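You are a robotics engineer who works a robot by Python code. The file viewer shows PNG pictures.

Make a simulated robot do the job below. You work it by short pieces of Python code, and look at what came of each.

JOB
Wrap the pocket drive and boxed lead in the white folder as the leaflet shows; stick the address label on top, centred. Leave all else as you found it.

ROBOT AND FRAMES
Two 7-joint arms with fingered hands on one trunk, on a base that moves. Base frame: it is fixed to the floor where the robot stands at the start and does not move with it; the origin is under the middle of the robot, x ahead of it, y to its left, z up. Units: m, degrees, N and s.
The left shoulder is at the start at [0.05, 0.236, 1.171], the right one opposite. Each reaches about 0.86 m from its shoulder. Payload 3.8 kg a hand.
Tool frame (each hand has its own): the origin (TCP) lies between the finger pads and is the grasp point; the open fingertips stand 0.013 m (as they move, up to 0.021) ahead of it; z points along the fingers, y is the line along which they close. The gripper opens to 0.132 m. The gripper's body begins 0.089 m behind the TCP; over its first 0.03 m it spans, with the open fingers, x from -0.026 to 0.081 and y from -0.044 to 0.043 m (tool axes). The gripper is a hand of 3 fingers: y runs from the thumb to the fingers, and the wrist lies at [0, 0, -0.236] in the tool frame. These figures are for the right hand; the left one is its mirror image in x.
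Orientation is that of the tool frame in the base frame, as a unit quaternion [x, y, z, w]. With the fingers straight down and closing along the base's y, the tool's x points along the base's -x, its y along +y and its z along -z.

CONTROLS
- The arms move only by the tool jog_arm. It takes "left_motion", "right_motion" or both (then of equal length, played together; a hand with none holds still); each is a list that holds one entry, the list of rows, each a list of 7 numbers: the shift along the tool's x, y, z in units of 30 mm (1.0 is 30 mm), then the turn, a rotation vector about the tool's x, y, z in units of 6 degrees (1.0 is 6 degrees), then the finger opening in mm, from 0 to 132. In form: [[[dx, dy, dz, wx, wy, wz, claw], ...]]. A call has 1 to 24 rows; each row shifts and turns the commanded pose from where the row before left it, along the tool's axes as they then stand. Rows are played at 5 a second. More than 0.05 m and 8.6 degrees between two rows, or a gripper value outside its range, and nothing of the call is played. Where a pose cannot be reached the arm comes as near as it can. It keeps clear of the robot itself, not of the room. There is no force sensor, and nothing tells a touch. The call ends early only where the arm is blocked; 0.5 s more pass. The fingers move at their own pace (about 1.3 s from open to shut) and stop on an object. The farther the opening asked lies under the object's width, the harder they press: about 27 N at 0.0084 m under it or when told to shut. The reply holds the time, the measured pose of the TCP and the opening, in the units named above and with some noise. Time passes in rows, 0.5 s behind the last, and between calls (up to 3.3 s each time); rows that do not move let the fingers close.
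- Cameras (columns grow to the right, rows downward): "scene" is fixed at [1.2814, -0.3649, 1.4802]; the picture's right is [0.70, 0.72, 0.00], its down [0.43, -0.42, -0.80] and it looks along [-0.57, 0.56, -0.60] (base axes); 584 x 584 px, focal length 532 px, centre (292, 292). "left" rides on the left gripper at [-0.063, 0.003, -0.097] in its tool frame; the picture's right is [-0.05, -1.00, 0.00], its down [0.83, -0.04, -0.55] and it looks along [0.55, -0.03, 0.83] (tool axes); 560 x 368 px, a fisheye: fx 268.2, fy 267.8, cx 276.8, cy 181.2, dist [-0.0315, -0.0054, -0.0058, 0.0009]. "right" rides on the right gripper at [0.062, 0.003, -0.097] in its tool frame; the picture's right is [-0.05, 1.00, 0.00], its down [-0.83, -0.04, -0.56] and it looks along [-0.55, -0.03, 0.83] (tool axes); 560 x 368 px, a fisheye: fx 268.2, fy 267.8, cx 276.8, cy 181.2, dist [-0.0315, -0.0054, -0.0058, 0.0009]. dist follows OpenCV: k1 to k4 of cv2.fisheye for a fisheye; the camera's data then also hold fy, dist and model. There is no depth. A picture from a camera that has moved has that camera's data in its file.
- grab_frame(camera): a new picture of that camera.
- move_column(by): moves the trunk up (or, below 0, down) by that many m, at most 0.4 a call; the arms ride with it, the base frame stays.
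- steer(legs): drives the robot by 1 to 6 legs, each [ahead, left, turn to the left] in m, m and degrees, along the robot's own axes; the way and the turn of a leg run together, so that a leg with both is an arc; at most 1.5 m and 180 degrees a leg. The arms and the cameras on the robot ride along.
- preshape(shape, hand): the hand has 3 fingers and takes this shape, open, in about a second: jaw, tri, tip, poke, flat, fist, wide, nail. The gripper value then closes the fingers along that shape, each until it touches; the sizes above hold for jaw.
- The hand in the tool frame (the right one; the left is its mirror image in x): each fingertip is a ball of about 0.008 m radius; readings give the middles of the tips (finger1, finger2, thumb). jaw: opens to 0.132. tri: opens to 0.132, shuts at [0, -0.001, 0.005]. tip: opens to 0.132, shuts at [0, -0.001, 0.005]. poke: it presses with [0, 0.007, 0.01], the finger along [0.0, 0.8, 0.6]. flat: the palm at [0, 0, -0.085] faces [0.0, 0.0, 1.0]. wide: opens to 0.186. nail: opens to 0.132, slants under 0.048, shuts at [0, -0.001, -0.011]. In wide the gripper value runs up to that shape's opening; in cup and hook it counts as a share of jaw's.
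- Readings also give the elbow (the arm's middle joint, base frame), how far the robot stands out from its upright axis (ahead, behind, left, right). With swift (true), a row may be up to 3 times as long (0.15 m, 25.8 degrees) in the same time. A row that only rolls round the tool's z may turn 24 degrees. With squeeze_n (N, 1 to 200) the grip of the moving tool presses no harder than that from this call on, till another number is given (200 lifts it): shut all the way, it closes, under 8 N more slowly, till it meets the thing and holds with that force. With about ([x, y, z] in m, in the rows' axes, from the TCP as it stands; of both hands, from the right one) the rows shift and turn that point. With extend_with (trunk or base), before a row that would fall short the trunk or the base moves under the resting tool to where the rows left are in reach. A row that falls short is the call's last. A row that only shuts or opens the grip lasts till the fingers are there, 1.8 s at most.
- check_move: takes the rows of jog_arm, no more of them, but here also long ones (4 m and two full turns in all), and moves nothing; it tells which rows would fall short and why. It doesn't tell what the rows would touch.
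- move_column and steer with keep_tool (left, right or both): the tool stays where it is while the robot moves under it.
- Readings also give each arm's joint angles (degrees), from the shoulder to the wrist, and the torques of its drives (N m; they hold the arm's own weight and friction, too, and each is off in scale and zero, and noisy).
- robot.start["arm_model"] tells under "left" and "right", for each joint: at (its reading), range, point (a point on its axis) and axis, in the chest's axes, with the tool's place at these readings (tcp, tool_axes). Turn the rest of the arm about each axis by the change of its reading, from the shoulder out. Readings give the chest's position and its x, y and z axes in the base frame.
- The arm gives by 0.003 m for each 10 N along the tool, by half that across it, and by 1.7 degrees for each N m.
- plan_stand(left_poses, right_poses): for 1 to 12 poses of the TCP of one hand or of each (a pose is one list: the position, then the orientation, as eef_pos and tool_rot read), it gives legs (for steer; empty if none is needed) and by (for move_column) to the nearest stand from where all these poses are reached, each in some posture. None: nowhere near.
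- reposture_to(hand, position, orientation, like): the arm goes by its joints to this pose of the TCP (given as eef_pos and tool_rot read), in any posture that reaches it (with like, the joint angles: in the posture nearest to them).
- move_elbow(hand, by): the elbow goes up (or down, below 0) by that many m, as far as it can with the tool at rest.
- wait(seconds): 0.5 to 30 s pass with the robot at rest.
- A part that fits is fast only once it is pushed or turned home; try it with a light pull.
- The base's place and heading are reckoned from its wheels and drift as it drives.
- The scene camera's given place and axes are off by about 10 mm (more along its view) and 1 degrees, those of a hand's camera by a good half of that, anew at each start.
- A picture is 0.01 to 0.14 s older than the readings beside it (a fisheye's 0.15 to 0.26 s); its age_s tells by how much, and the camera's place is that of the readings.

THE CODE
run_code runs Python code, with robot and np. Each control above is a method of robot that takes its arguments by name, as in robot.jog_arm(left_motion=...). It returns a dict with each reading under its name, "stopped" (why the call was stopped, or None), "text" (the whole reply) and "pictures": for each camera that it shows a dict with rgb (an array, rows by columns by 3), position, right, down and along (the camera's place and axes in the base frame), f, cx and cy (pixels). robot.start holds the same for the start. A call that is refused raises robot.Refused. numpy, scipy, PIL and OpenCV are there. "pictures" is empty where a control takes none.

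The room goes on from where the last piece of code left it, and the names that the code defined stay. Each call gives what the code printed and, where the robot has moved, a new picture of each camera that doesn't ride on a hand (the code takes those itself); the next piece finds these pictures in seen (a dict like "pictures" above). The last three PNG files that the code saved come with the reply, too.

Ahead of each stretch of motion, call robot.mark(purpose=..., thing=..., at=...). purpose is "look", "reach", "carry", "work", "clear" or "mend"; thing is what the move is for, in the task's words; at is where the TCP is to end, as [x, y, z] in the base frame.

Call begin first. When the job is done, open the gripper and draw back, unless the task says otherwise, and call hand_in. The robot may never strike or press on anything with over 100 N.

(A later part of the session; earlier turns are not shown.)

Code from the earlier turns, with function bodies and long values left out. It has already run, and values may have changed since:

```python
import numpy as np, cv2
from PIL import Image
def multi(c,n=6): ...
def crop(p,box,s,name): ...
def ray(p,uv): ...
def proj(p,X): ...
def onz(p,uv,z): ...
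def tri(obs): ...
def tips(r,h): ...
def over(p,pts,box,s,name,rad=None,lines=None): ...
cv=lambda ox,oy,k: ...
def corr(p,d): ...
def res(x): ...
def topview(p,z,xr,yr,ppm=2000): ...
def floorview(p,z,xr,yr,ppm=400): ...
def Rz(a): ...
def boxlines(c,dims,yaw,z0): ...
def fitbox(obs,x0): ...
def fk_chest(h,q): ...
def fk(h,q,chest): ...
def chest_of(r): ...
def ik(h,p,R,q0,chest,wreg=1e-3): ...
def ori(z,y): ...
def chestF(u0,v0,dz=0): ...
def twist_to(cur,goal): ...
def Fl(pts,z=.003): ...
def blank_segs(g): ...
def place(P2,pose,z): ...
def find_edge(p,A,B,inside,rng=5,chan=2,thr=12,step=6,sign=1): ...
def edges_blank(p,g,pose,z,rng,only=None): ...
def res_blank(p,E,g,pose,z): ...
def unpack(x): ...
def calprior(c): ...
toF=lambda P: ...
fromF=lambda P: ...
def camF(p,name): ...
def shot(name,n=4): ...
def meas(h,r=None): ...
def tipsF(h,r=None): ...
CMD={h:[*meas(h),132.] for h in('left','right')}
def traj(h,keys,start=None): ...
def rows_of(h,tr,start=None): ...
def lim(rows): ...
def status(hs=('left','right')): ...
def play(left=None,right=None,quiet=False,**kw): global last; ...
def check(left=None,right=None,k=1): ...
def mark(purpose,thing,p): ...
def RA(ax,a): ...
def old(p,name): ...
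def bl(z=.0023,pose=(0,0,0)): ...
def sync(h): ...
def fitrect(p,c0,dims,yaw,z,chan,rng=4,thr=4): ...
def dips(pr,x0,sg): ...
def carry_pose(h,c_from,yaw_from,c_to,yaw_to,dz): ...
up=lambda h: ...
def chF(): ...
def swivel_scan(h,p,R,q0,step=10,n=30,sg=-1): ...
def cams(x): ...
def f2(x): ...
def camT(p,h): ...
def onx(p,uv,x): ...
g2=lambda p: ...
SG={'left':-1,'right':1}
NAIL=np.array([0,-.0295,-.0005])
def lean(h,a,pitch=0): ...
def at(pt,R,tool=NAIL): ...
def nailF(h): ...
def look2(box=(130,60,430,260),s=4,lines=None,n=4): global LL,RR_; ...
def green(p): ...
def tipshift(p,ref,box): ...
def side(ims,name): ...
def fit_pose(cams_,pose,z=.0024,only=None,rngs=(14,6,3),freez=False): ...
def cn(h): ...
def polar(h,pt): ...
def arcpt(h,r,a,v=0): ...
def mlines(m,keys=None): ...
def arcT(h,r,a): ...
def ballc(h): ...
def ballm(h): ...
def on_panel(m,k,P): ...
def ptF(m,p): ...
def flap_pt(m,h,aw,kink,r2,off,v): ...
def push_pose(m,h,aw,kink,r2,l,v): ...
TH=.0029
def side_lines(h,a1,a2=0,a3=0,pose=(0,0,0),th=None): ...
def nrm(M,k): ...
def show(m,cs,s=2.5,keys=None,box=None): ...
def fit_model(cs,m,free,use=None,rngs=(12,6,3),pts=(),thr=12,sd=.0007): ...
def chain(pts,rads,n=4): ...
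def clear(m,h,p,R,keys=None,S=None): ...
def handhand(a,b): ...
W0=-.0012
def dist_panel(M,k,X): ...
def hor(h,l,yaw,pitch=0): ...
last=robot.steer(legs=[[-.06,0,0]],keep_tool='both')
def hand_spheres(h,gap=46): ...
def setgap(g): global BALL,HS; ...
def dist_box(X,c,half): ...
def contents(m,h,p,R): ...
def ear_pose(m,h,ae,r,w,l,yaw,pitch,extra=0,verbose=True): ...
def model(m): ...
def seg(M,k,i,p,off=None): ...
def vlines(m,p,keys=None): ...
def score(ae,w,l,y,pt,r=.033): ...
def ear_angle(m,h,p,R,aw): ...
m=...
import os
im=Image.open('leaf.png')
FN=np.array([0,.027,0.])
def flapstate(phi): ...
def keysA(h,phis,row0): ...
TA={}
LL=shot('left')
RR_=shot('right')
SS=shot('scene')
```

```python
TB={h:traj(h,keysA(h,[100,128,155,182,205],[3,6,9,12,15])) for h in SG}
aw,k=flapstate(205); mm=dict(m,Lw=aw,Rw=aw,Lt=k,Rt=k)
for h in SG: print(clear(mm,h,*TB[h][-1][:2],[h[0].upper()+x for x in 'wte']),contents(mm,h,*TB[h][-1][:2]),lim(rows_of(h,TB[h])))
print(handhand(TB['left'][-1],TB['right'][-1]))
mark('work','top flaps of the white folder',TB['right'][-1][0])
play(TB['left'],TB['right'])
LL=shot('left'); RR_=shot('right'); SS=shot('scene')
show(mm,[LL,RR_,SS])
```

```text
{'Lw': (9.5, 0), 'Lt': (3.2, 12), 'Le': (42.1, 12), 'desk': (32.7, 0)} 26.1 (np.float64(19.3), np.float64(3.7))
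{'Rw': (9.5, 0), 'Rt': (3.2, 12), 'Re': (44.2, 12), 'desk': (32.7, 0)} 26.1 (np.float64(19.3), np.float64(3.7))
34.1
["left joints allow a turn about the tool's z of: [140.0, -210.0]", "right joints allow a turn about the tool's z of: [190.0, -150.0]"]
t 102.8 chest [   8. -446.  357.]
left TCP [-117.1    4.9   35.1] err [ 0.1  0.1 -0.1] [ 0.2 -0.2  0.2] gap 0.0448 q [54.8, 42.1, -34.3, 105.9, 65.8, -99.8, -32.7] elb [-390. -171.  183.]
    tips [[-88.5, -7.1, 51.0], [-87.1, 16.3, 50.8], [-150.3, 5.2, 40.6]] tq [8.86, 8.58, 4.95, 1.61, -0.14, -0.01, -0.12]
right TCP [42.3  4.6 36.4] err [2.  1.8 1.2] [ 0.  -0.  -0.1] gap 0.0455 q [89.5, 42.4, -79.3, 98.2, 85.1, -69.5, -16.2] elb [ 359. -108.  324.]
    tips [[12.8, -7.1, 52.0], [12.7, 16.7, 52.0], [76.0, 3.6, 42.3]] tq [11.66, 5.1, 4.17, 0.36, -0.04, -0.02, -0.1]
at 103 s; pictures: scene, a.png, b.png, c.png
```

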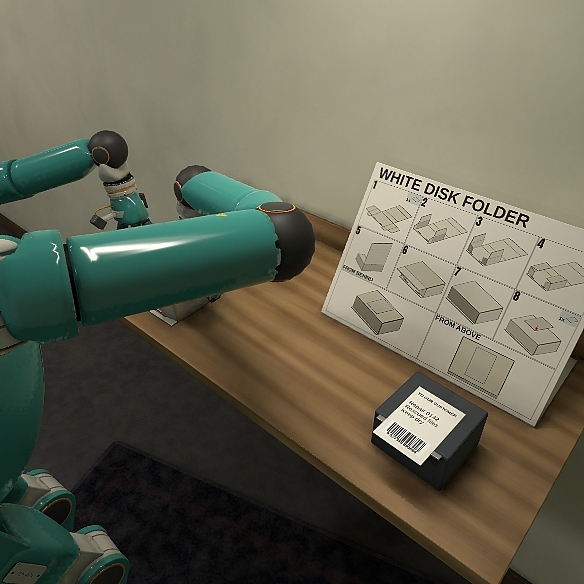

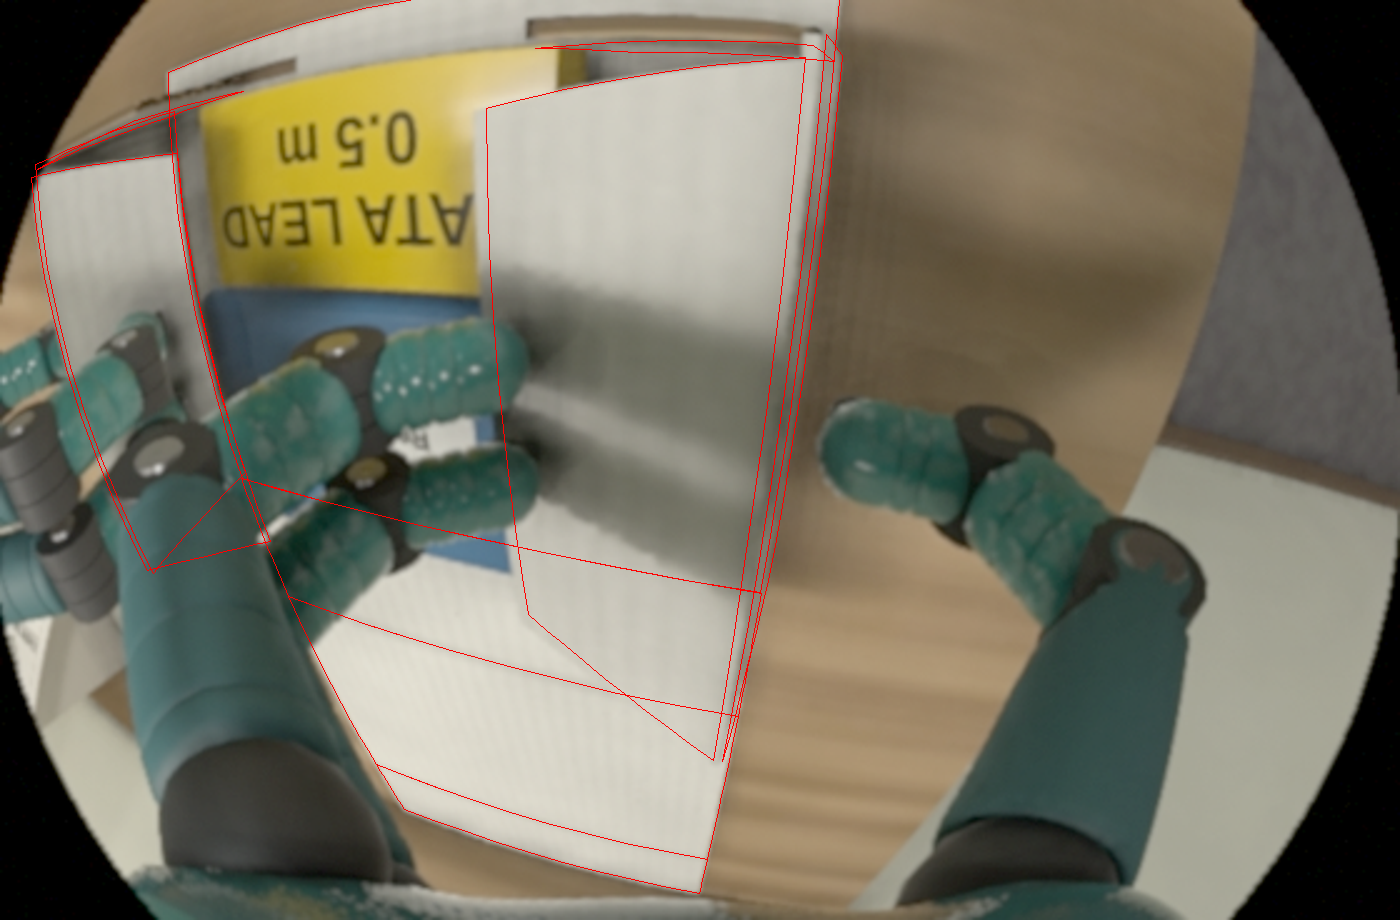

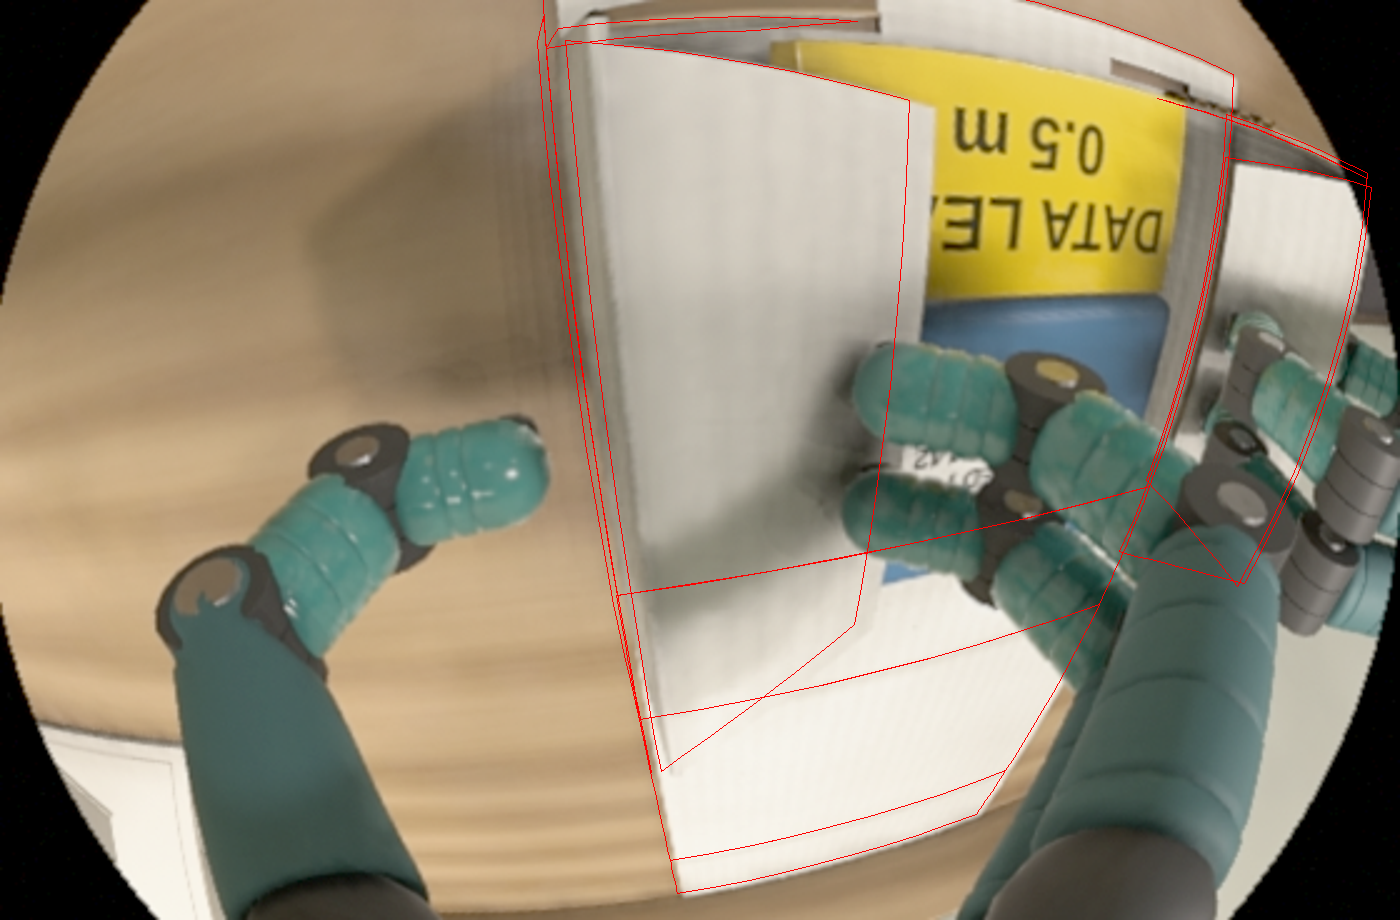

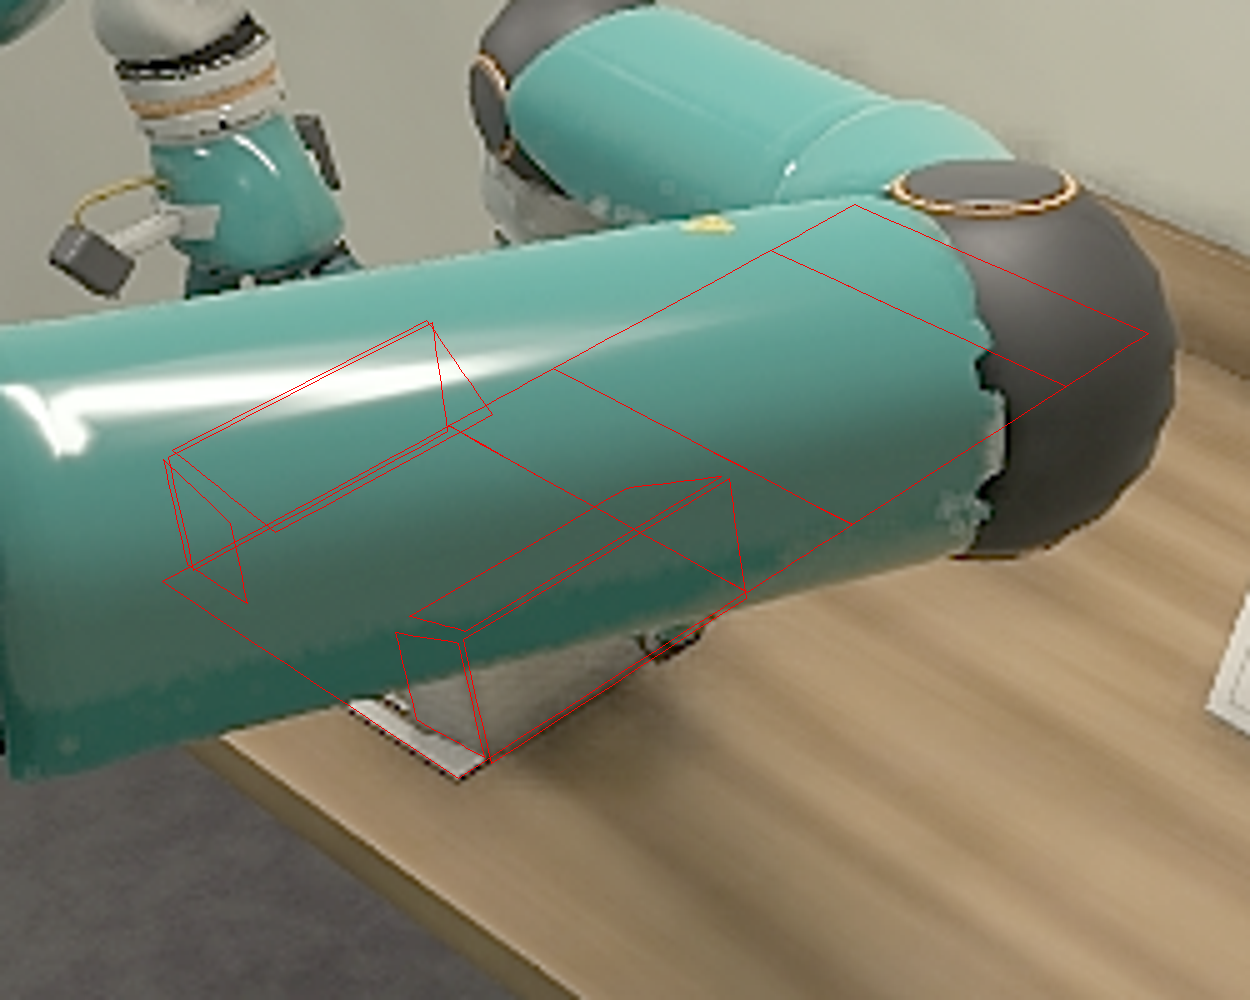

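```python
mm=dict(m,Lw=94,Rw=96,Lt=111,Rt=109)
mf=fit_model([LL,RR_],mm,['u','v','yaw','Lw','Rw','Lt','Rt'],use={'Lt':[0,1],'Rt':[0,1],'base':[0],'lid':[1,3],'flap':[1,3],'back':[1,3]},rngs=(6,4,3))
show(mf,[LL,RR_])
for h in SG:
    p,R=meas(h); print(h,np.round((p+R@FN)*1000,1))
```

```text
{'u': -39.8, 'v': 8.3, 'yaw': -0.8, 'Lw': 93.1, 'Rw': 93.6, 'Lt': 109.6, 'Rt': 110.1} n 209 res 0.11 [-1.4  0.4 -0.8  1.4 -0.4 -0.6]
left [-90.6   4.6  40.3]
right [15.8  5.  41.5]
at 103 s; pictures: a.png, b.png
```

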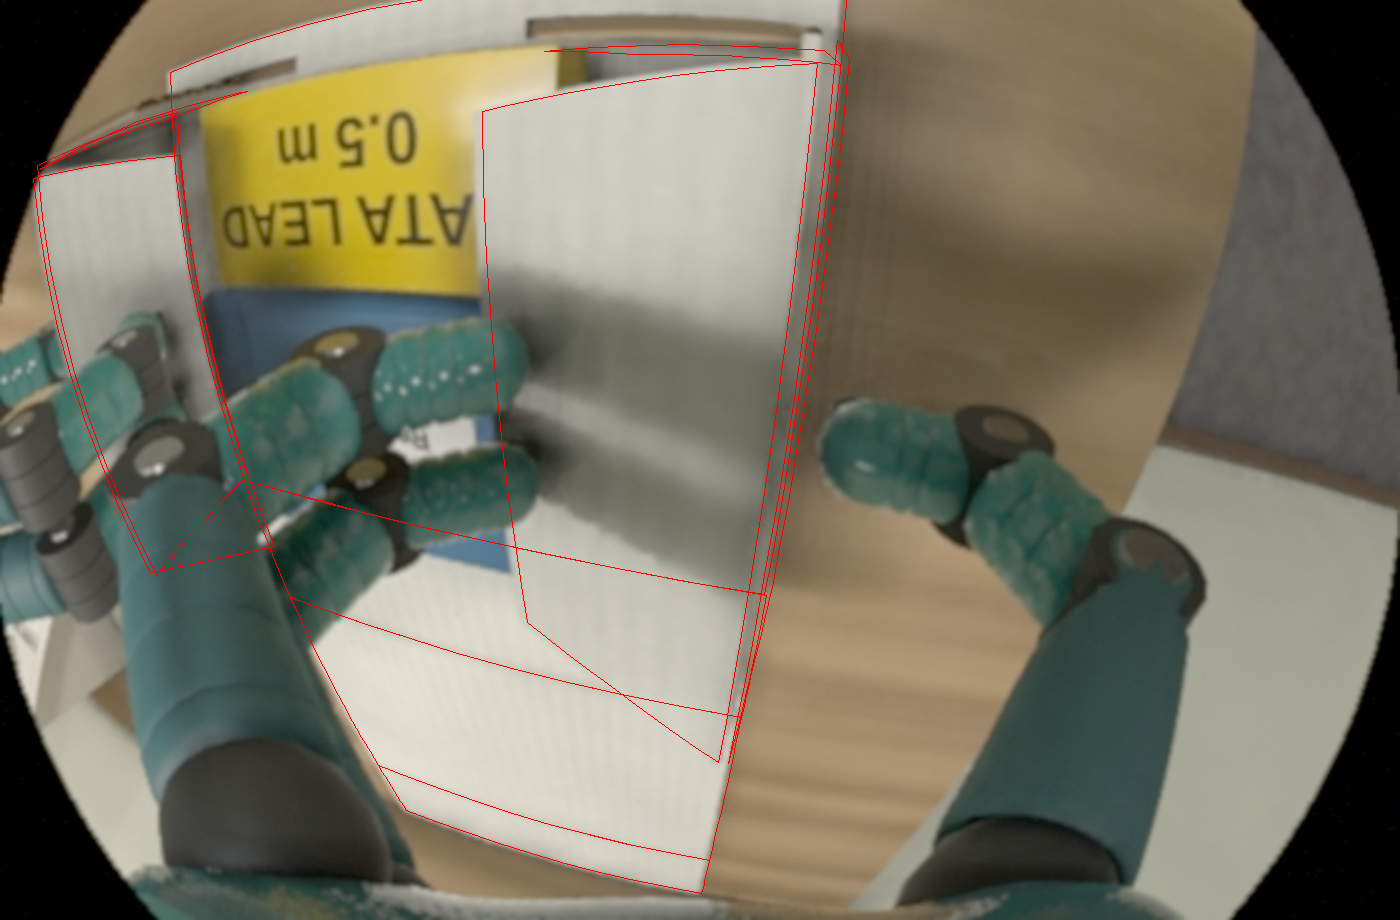

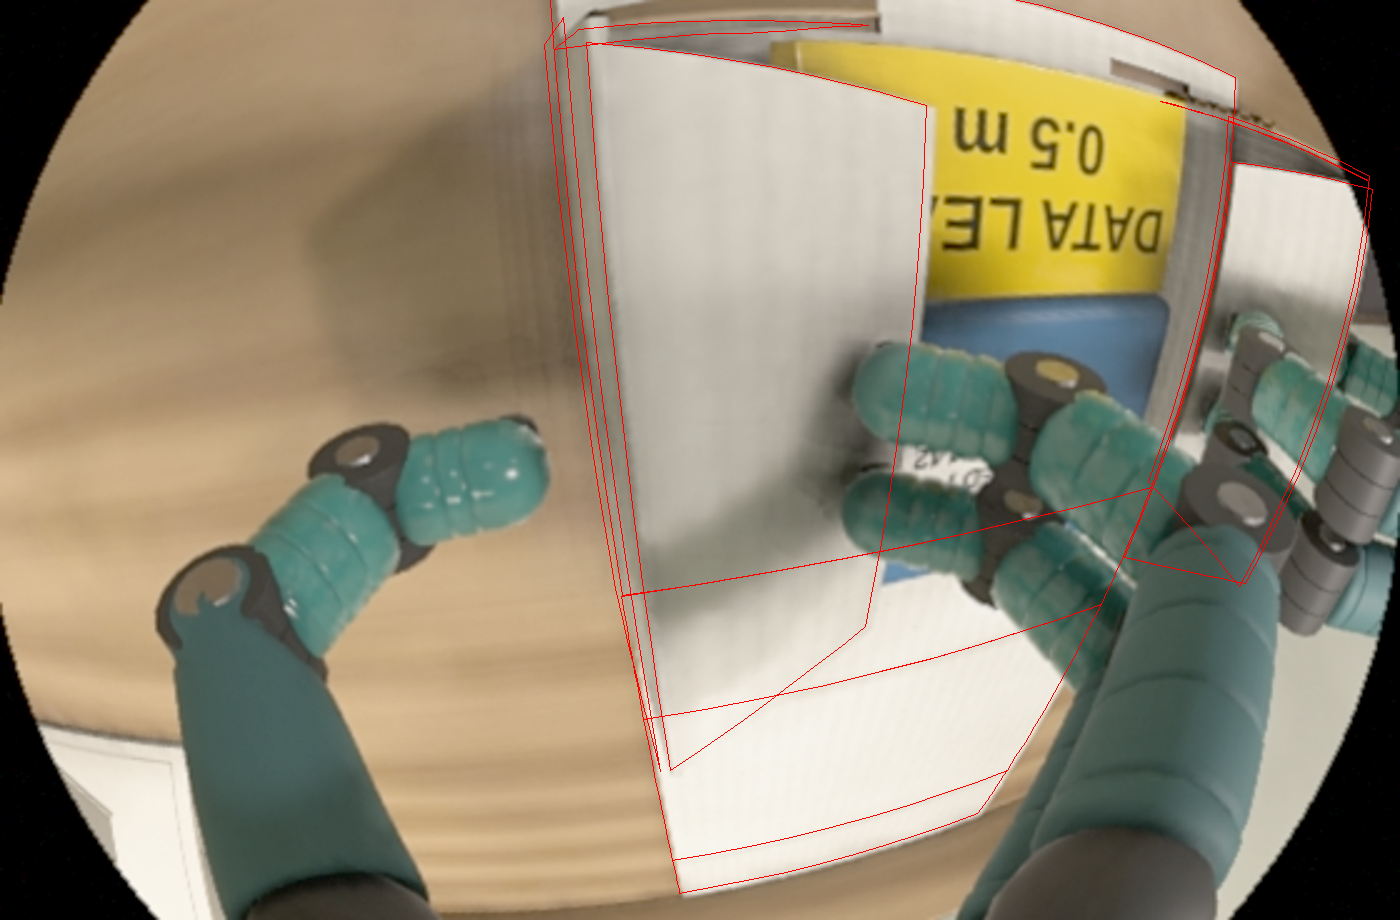

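```python
m.update(Lw=76,Rw=77,Lt=72,Rt=72,u=-.0389,v=.008)
VB=.205
TC={}
for h in SG:
    s=SG[h]; R1=hor(h,12,0,1); R2=hor(h,14,0,4); R3=hor(h,12,0,9); R4=hor(h,9,0,12)
    K=[(3,at(ptF(m,[s*.064,-.004,.072]),R1,FN),R1,46),(6,at(ptF(m,[s*.076,.030,.112]),R2,FN),R2,46),(10,at(ptF(m,[s*.118,.150,.080]),R3,NAIL),R3,46),(15,at(ptF(m,[s*.106,VB,.012]),R4,NAIL),R4,46)]
    TC[h]=traj(h,K)
    print(h,[min((v[0],k) for k,v in clear(m,h,p,R,[h[0].upper()+x for x in 'wte']+['lid']).items()) for p,R,c in TC[h]])
print([handhand(a,b) for a,b in zip(TC['left'],TC['right'])])
check(TC['left'],TC['right'])
for h in SG:
    s=SG[h]; R4=hor(h,9,0,12); p=at(ptF(m,[s*.094,VB,-.007]),R4,NAIL)
    q,e1,e2=ik(h,p,R4,np.array(last[h+'_joint angles']),chF()); print(h,np.round(q),e1,e2)
```

```text
left [(-2.7, 'Lw'), (0.7, 'Lw'), (-6.9, 'Lt'), (4.8, 'Lt'), (21.9, 'Lt'), (29.9, 'Lt'), (27.6, 'Lt'), (26.8, 'Lt'), (49.1, 'Lt'), (70.5, 'Lt'), (69.9, 'Lt'), (55.0, 'desk'), (37.2, 'desk'), (22.3, 'desk'), (14.6, 'desk')]
right [(-1.1, 'Rw'), (1.7, 'Rw'), (-8.2, 'Rt'), (5.9, 'Rt'), (23.0, 'Rt'), (30.9, 'Rt'), (28.5, 'Rt'), (27.4, 'Rt'), (49.3, 'Rt'), (70.5, 'Rt'), (71.1, 'Rt'), (55.0, 'desk'), (37.2, 'desk'), (22.3, 'desk'), (14.6, 'desk')]
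[39.9, 49.9, 60.0, 71.2, 82.7, 88.3, 85.2, 76.8, 66.4, 57.3, 49.5, 41.3, 34.0, 28.5, 25.9]
left 15 (np.float64(35.6), np.float64(1.6))
right 15 (np.float64(35.6), np.float64(1.6))
every row is in reach
left fingertips at the last pose, as now bent (base frame): [[0.402, 0.258, 0.83], [0.398, 0.281, 0.835], [0.337, 0.264, 0.825]]
right fingertips at the last pose, as now bent (base frame): [[0.496, 0.269, 0.831], [0.493, 0.293, 0.836], [0.558, 0.29, 0.825]]
left [ 76.  28. -46.  51.  61. -75. -60.] 0.0043220621327241405 0.0014013953833779257
right [ 92.  14. -74.  30.  84. -63. -57.] 0.016073856907949005 0.004968263142504183
at 103 s; pictures: scene
```

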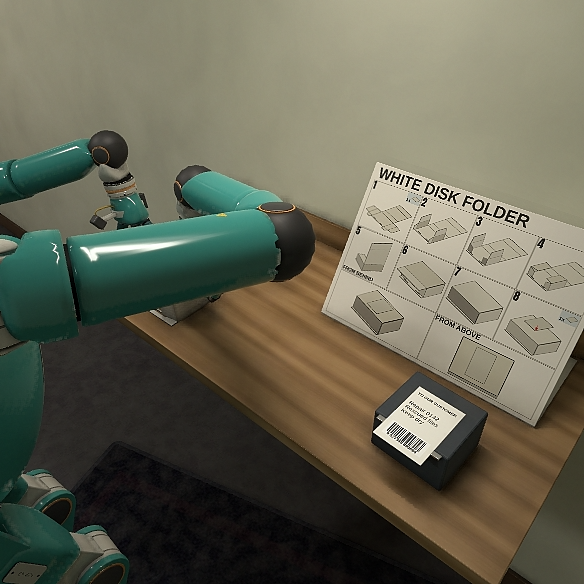

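```python
VB=.200; LB=17; PB=14
TC={};TS={}
for h in SG:
    s=SG[h]; R1=hor(h,13,0,1); R2=hor(h,16,0,4); R3=hor(h,17,0,10); R4=hor(h,LB,0,PB)
    K=[(3,at(ptF(m,[s*.068,-.004,.076]),R1,FN),R1,46),(6,at(ptF(m,[s*.078,.030,.112]),R2,FN),R2,46),(10,at(ptF(m,[s*.118,.148,.078]),R3,NAIL),R3,46),(15,at(ptF(m,[s*.105,VB,.008]),R4,NAIL),R4,46)]
    TC[h]=traj(h,K)
    TS[h]=TC[h]+traj(h,[(4,at(ptF(m,[s*.093,VB,-.007]),R4,NAIL),R4,46)],TC[h][-1])
    print(h,[min((v[0],k) for k,v in clear(m,h,p,R,[h[0].upper()+x for x in 'wte']+['lid']).items()) for p,R,c in TS[h]])
print([handhand(a,b) for a,b in zip(TS['left'],TS['right'])])
check(TS['left'],TS['right'])
```

```text
left [(-1.6, 'Lw'), (1.6, 'Lt'), (-5.7, 'Lt'), (8.9, 'Lt'), (23.7, 'Lt'), (30.7, 'Lt'), (28.7, 'Lt'), (27.5, 'Lt'), (48.0, 'Lt'), (67.8, 'Lt'), (68.6, 'desk'), (51.6, 'desk'), (33.1, 'desk'), (17.7, 'desk'), (9.7, 'desk'), (6.8, 'desk'), (1.9, 'desk'), (-2.9, 'desk'), (-5.3, 'desk')]
right [(-0.1, 'Rw'), (0.0, 'Rt'), (-4.5, 'Rt'), (10.2, 'Rt'), (24.9, 'Rt'), (31.7, 'Rt'), (29.7, 'Rt'), (28.3, 'Rt'), (48.3, 'Rt'), (67.9, 'Rt'), (68.6, 'desk'), (51.6, 'desk'), (33.1, 'desk'), (17.7, 'desk'), (9.7, 'desk'), (6.8, 'desk'), (1.9, 'desk'), (-2.9, 'desk'), (-5.3, 'desk')]
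[43.1, 57.5, 70.2, 80.8, 90.9, 96.7, 95.0, 87.7, 78.4, 70.5, 64.2, 57.4, 51.3, 46.7, 44.5, 39.9, 32.1, 24.4, 20.5]
left 19 (np.float64(34.7), np.float64(1.7))
right 19 (np.float64(34.7), np.float64(1.7))
every row is in reach
left fingertips at the last pose, as now bent (base frame): [[0.412, 0.251, 0.818], [0.409, 0.275, 0.824], [0.349, 0.26, 0.805]]
right fingertips at the last pose, as now bent (base frame): [[0.487, 0.261, 0.819], [0.485, 0.284, 0.825], [0.547, 0.284, 0.806]]
at 103 s; pictures: scene
```

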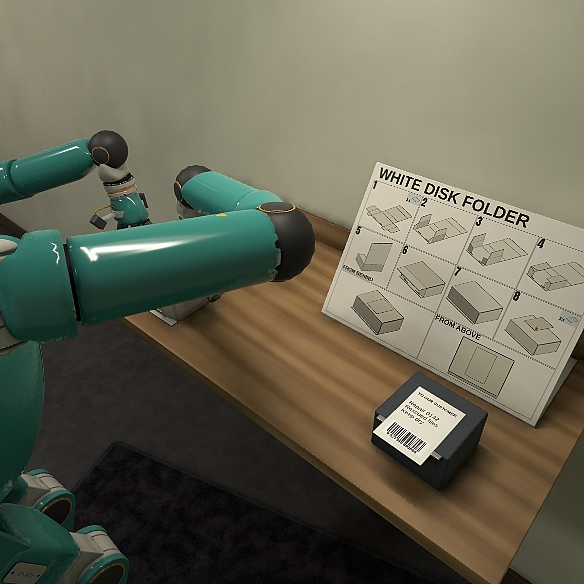

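```python
VB=.200; LB=10; PB=14; GB=34; N34=np.array([0,-.0235,-.0005])
TC={};TS={}
for h in SG:
    s=SG[h]; R1=hor(h,13,0,1); R2=hor(h,15,0,4); R3=hor(h,13,0,10); R4=hor(h,LB,0,PB)
    K=[(3,at(ptF(m,[s*.068,-.004,.076]),R1,FN),R1,46),(6,at(ptF(m,[s*.078,.030,.112]),R2,FN),R2,46),(10,at(ptF(m,[s*.118,.148,.078]),R3,N34),R3,38),(15,at(ptF(m,[s*.106,VB,.006]),R4,N34),R4,GB)]
    TC[h]=traj(h,K)
    TS[h]=TC[h]+traj(h,[(4,at(ptF(m,[s*.093,VB,-.007]),R4,N34),R4,GB)],TC[h][-1])
setgap(GB)
print([handhand(a,b) for a,b in zip(TS['left'],TS['right'])][-6:])
r=robot.check_move(left_motion=[rows_of('left',TS['left'])],right_motion=[rows_of('right',TS['right'])])['text']; print(r)
if 'every row is in reach' in r:
    mark('reach','side edges of the lid of the white folder',TC['right'][-1][0])
    play(TC['left'],TC['right'])
    LL=shot('left'); RR_=shot('right'); SS=shot('scene')
    show(m,[LL,RR_,SS])
```

```text
[51.0, 48.1, 43.1, 34.6, 26.4, 22.1]
every row is in reach
left fingertips at the last pose, as now bent (base frame): [[0.409, 0.253, 0.81], [0.405, 0.276, 0.816], [0.345, 0.26, 0.804]]
right fingertips at the last pose, as now bent (base frame): [[0.49, 0.264, 0.811], [0.487, 0.287, 0.817], [0.551, 0.284, 0.805]]
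["left joints allow a turn about the tool's z of: [120.0, -280.0]", "right joints allow a turn about the tool's z of: [220.0, -120.0]"]
t 106.2 chest [   7. -445.  356.]
left TCP [-119.2  207.7    9.3] err [-0.1 -0.5 -0.2] [-0.2  0.2 -0. ] gap 0.0346 q [72.1, 31.2, -40.8, 58.8, 57.6, -77.3, -59.2] elb [-302. -113.  229.]
    tips [[-97.0, 192.2, 21.3], [-97.3, 215.5, 26.7], [-148.0, 206.3, 16.7]] tq [12.43, 9.29, 4.05, 2.46, -0.06, 0.3, -0.03]
right TCP [ 47.4 206.5   9.4] err [ 0.9  0.4 -0.1] [-0.4  0.2  0. ] gap 0.0342 q [90.7, 22.8, -76.5, 45.5, 83.8, -61.4, -50.3] elb [255. -91. 300.]
    tips [[25.0, 190.8, 21.4], [24.9, 214.8, 26.7], [75.1, 205.1, 16.5]] tq [14.19, 5.74, 3.09, 1.15, 0.07, 0.41, -0.08]
at 106 s; pictures: scene, a.png, b.png, c.png
```

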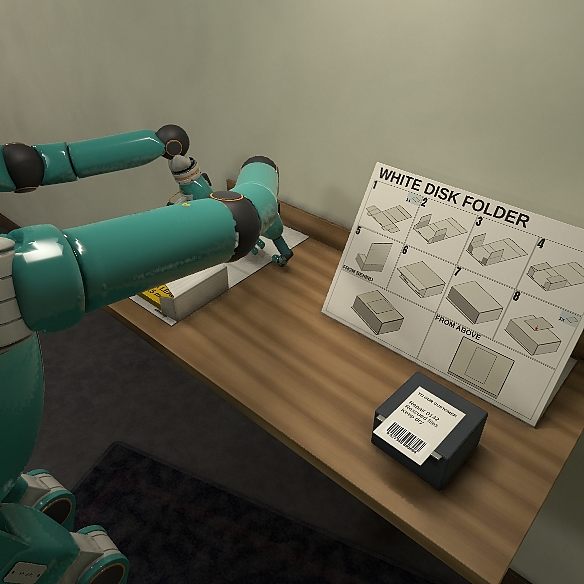

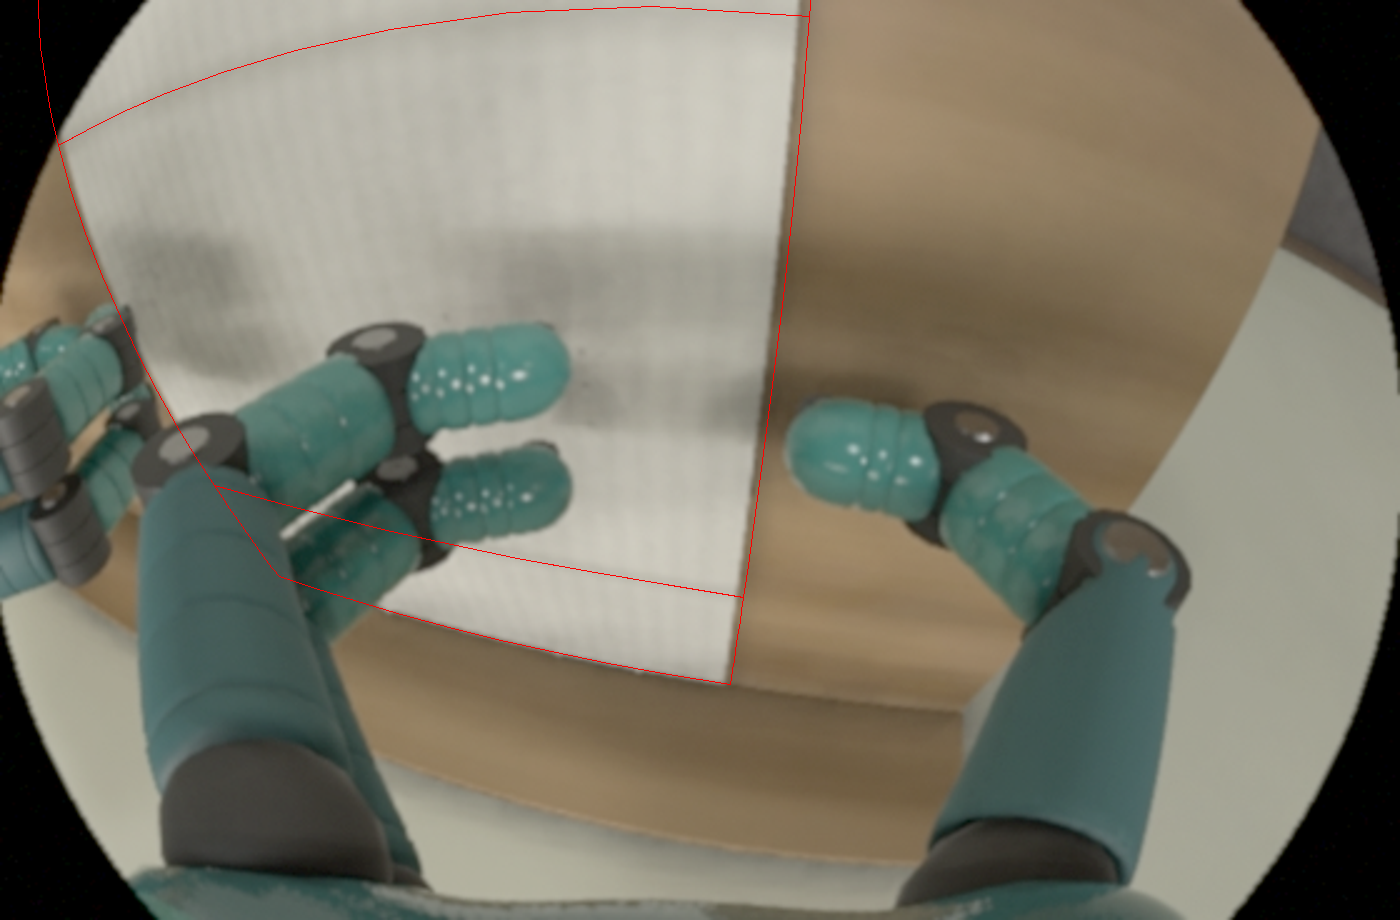

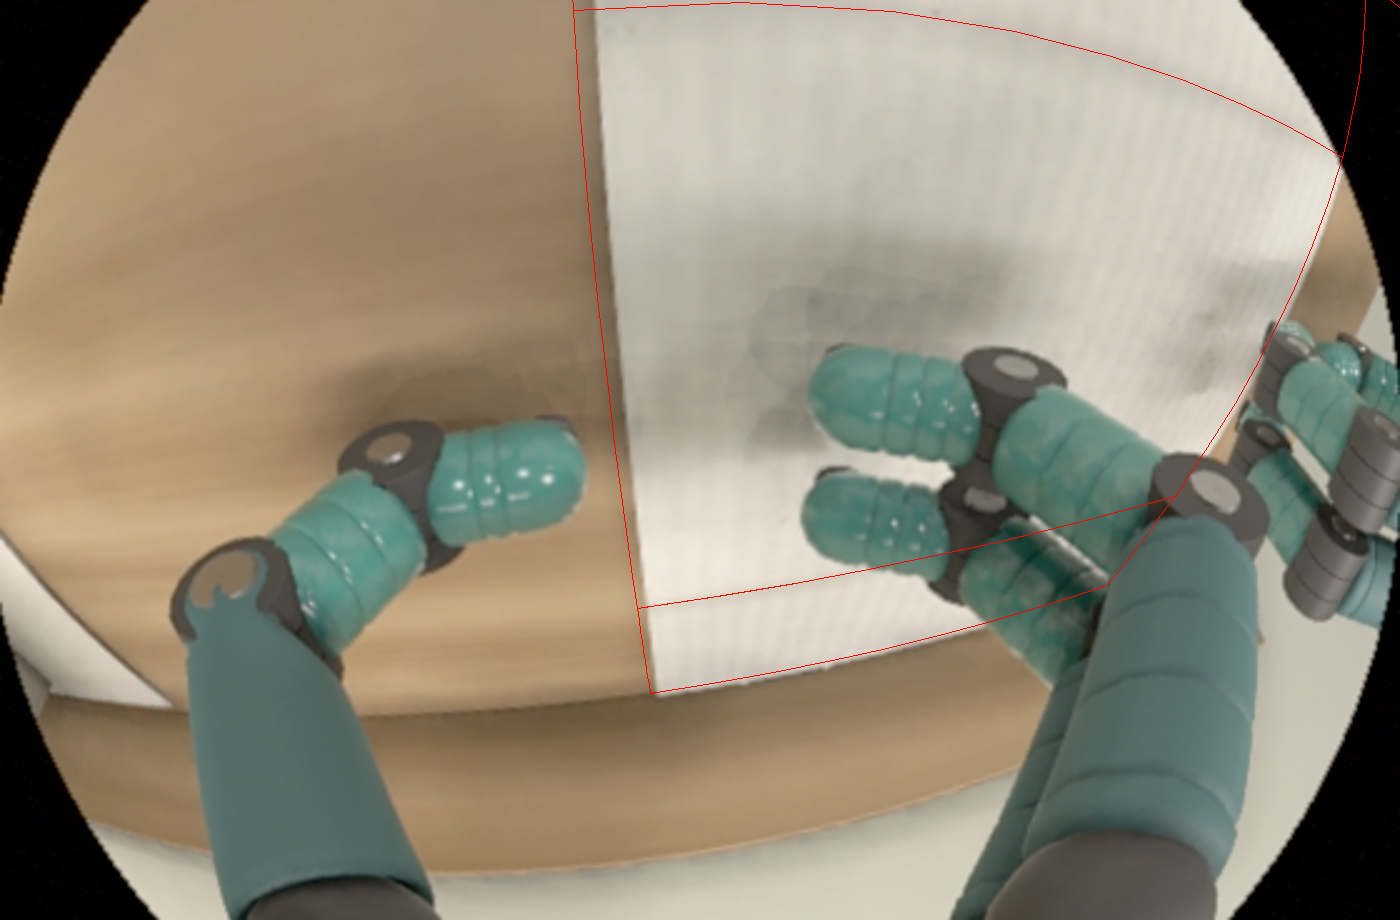

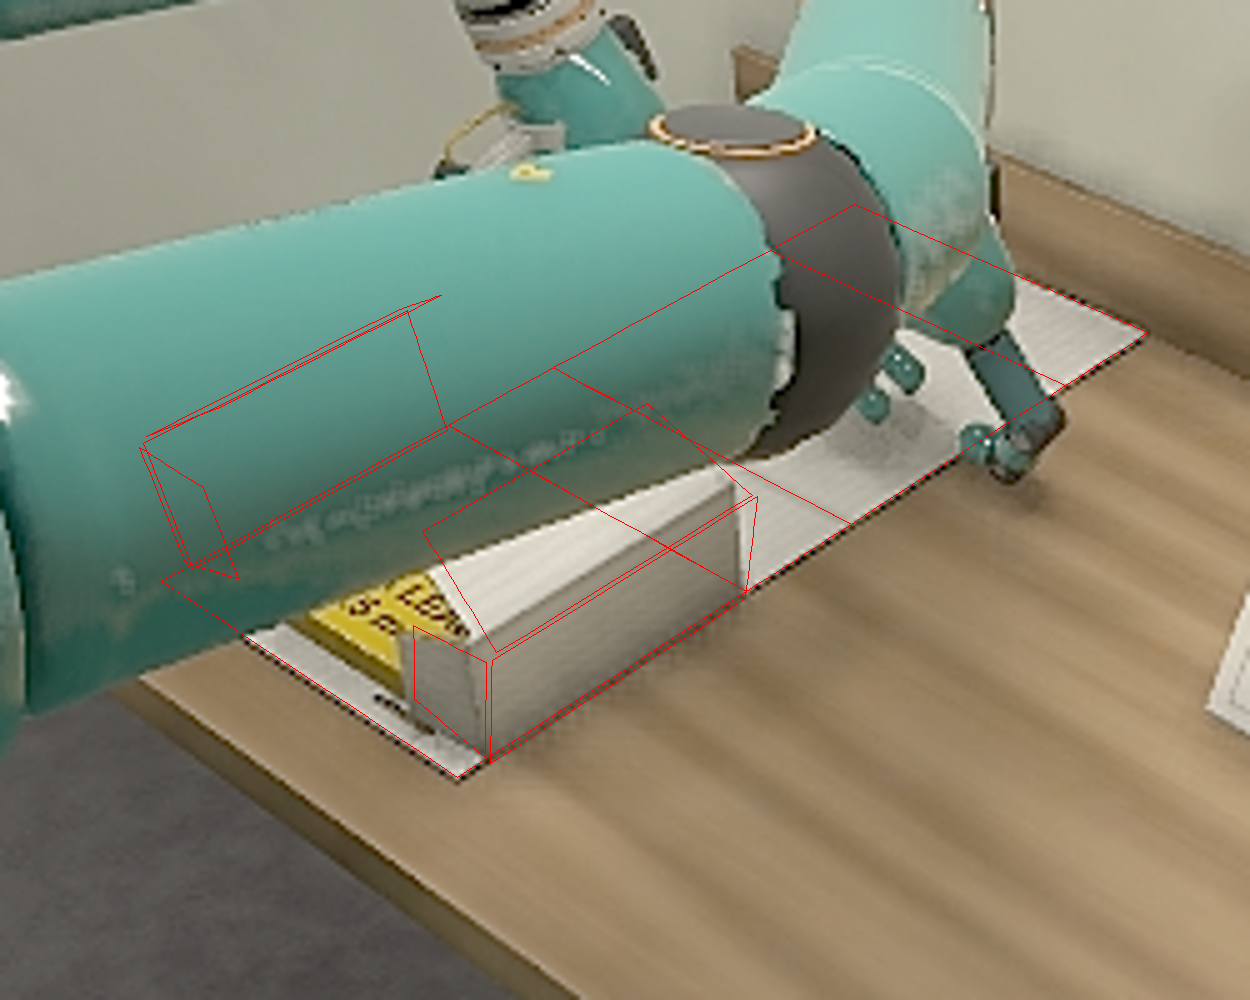

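```python
LL=shot('left',8); RR_=shot('right',8); SS=shot('scene',8)
ms=fit_model([SS],dict(m,Rw=90,Rt=75),['Rw','Rt','Re'],use={'Rw':[1,2],'Rt':[0,3],'Re':[1,2],'base':[0,1],'back':[1],'lid':[1]},rngs=(3,2,2),thr=8)
EG={}
for h,p,i in(('left',LL,3),('right',RR_,1)):
    M=model(m); o=[]
    for k in('back','lid','flap'):
        E=find_edge(p,*seg(M,k,i,p),10,thr=12)
        for f,uv,n in E:
            X=onz(p,np.array(uv),W0+TH/2); o.append((np.ravel(X)-[m['u'],m['v'],0])@Rz(m['yaw']))
    o=np.array(o)*1000; c=np.polyfit(o[:,1],o[:,0],1,w=1/(1+np.abs(o[:,1]-180)/50)); EG[h]=np.polyval(c,200)
    pp,R=CMD[h][:2]; print(h,len(o),'edge u at v=200',EG[h].round(1),'slope',np.degrees(c[0]).round(2),'cam-cmd',np.round((p['position']-pp)@R*1000,1))
    print(np.round(o[::4,:2],1).tolist())
show(ms,[LL,RR_,SS])
```

```text
{'Rw': 87.0, 'Rt': 74.5, 'Re': 82.1} n 49 res 0.1 [ 0.3  0.4 -0. ]
left 43 edge u at v=200 -95.1 slope 0.16 cam-cmd [ -56.2    2.7 -102.7]
[[-95.0, 258.2], [-94.9, 246.5], [-95.1, 234.9], [-95.1, 223.3], [-95.0, 211.6], [-95.1, 200.0], [-95.1, 188.3], [-95.2, 176.7], [-95.2, 165.0], [-95.2, 153.4], [-94.8, 305.3]]
right 45 edge u at v=200 94.2 slope 0.1 cam-cmd [ 57.    2.3 -96.8]
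[[94.2, 150.5], [94.1, 161.5], [94.2, 172.6], [94.2, 183.6], [94.2, 194.7], [94.2, 205.7], [94.3, 216.7], [94.3, 227.8], [94.4, 238.8], [94.4, 249.9], [94.4, 282.4], [94.6, 328.1]]
at 106 s; pictures: a.png, b.png, c.png
```

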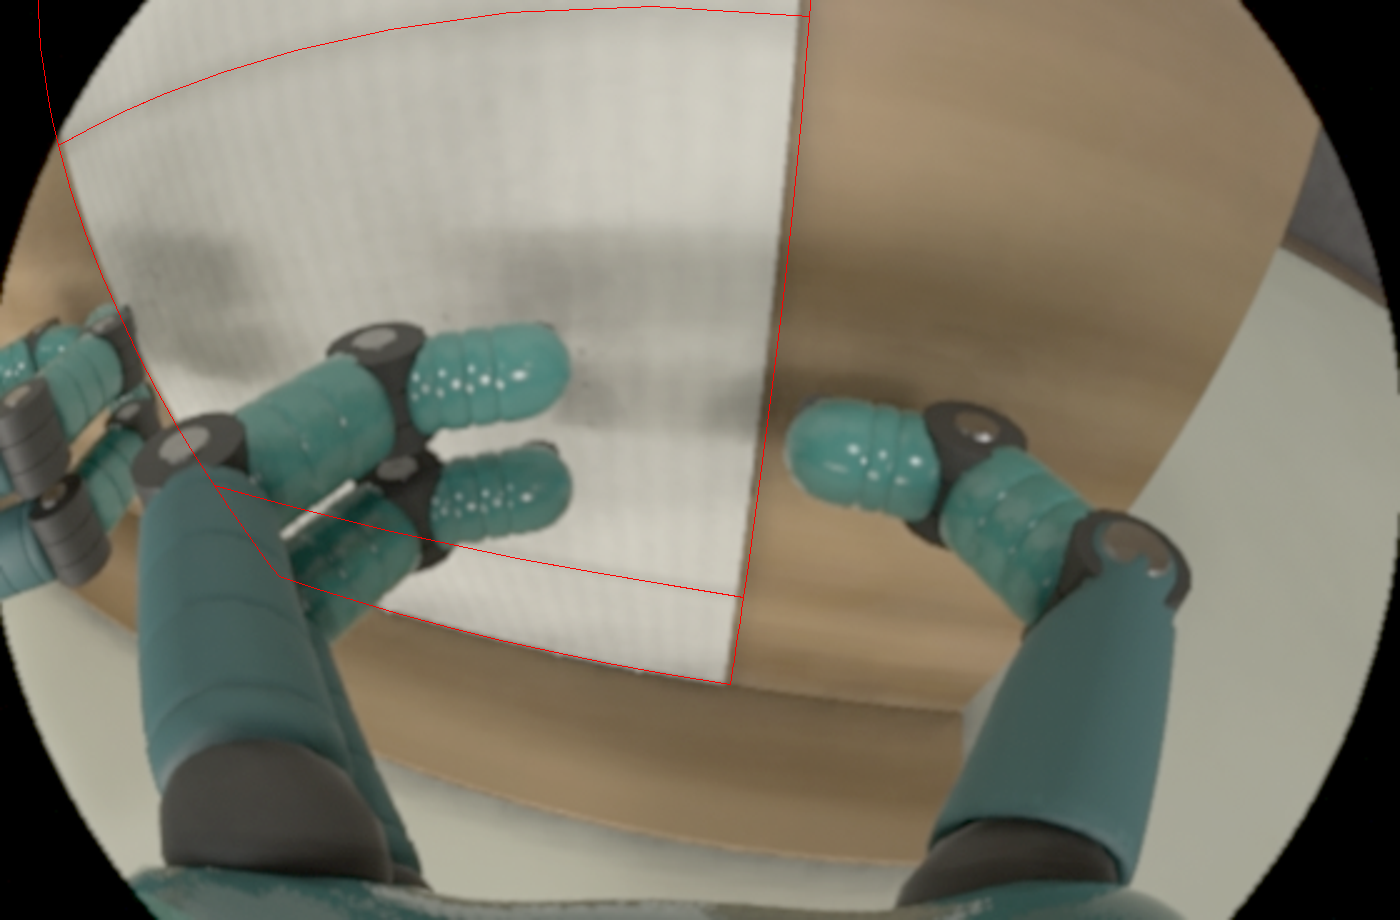

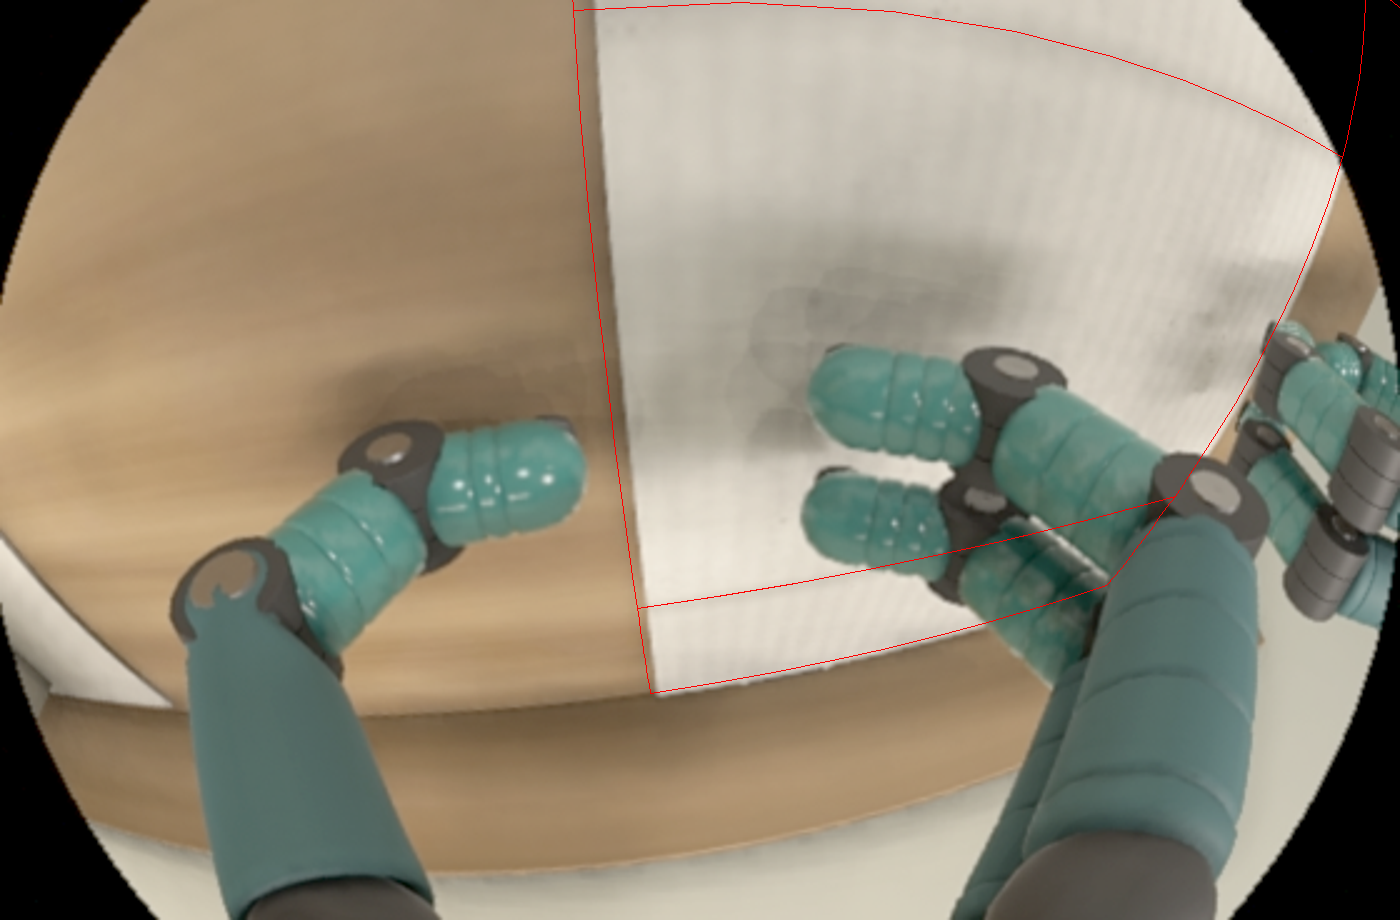

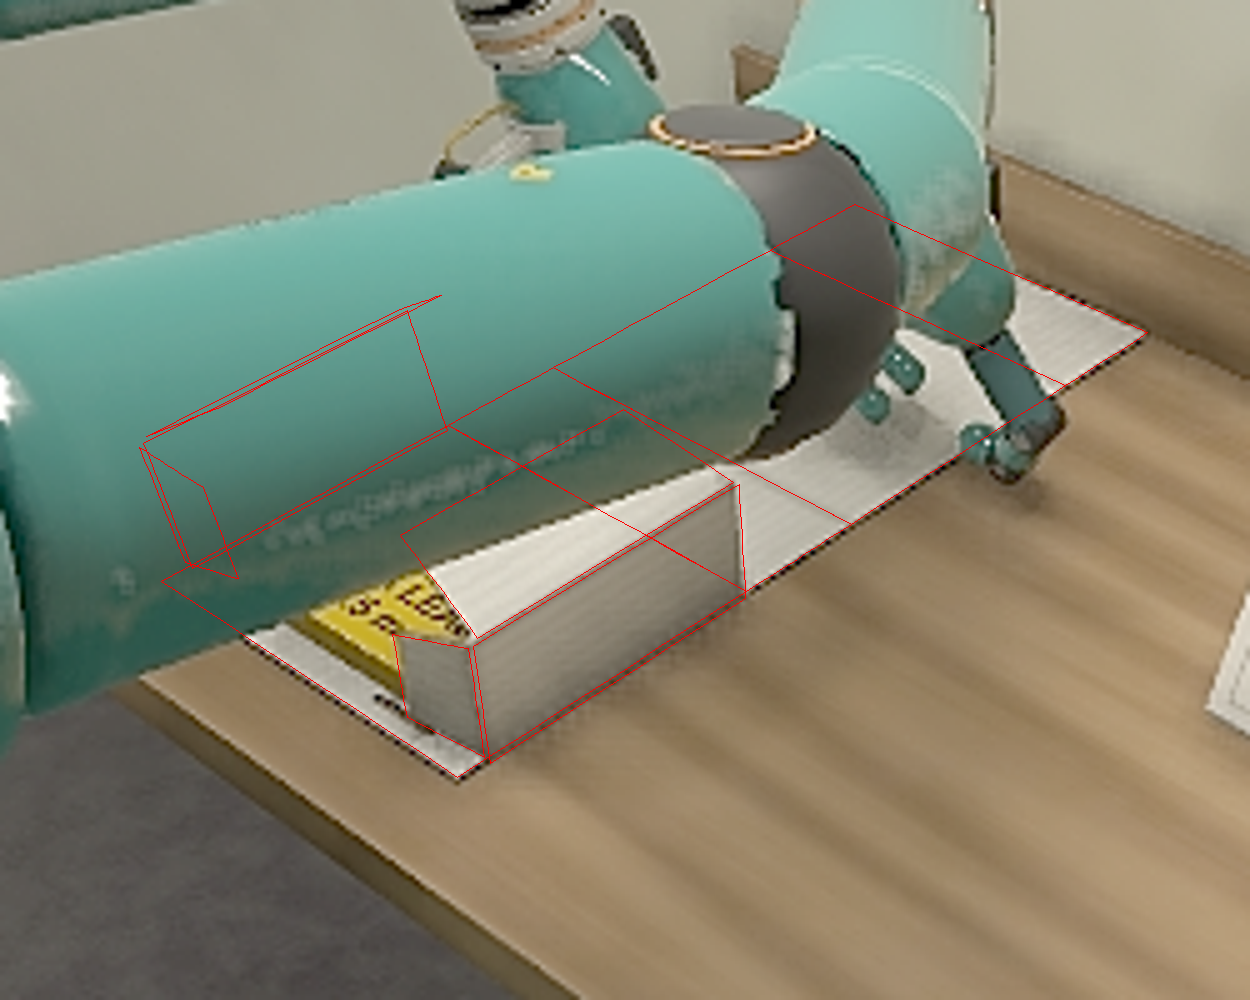

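```python
m.update(Rw=87,Lw=86,Rt=74.5,Lt=74,Re=84)
ims=[]
for h,p in(('left',LL),('right',RR_)):
    pp,R=CMD[h][:2]; pm,Rm=meas(h)
    tl=(tipsF(h)-pm)@Rm; print(h,np.round(tl*1000,1).tolist())
    pts=pp+tl@R.T
    im=over(g2(p),pts,(180,110,380,250),3.5,None,rad=.008,lines=[[pp+R@(N34+[-.005,0,0]),pp+R@(N34+[.005,0,0])]]); ims.append(im)
im=Image.new('RGB',(1400,490)); im.paste(ims[0],(0,0)); im.paste(ims[1],(700,0)); im.save('a.png')
```

```text
left [[-11.9, 24.7, -11.3], [12.0, 24.0, -11.1], [0.0, -27.0, -12.4]]
right [[12.7, 24.5, -11.3], [-11.9, 24.8, -10.7], [-0.7, -26.1, -11.9]]
at 106 s; pictures: a.png
```

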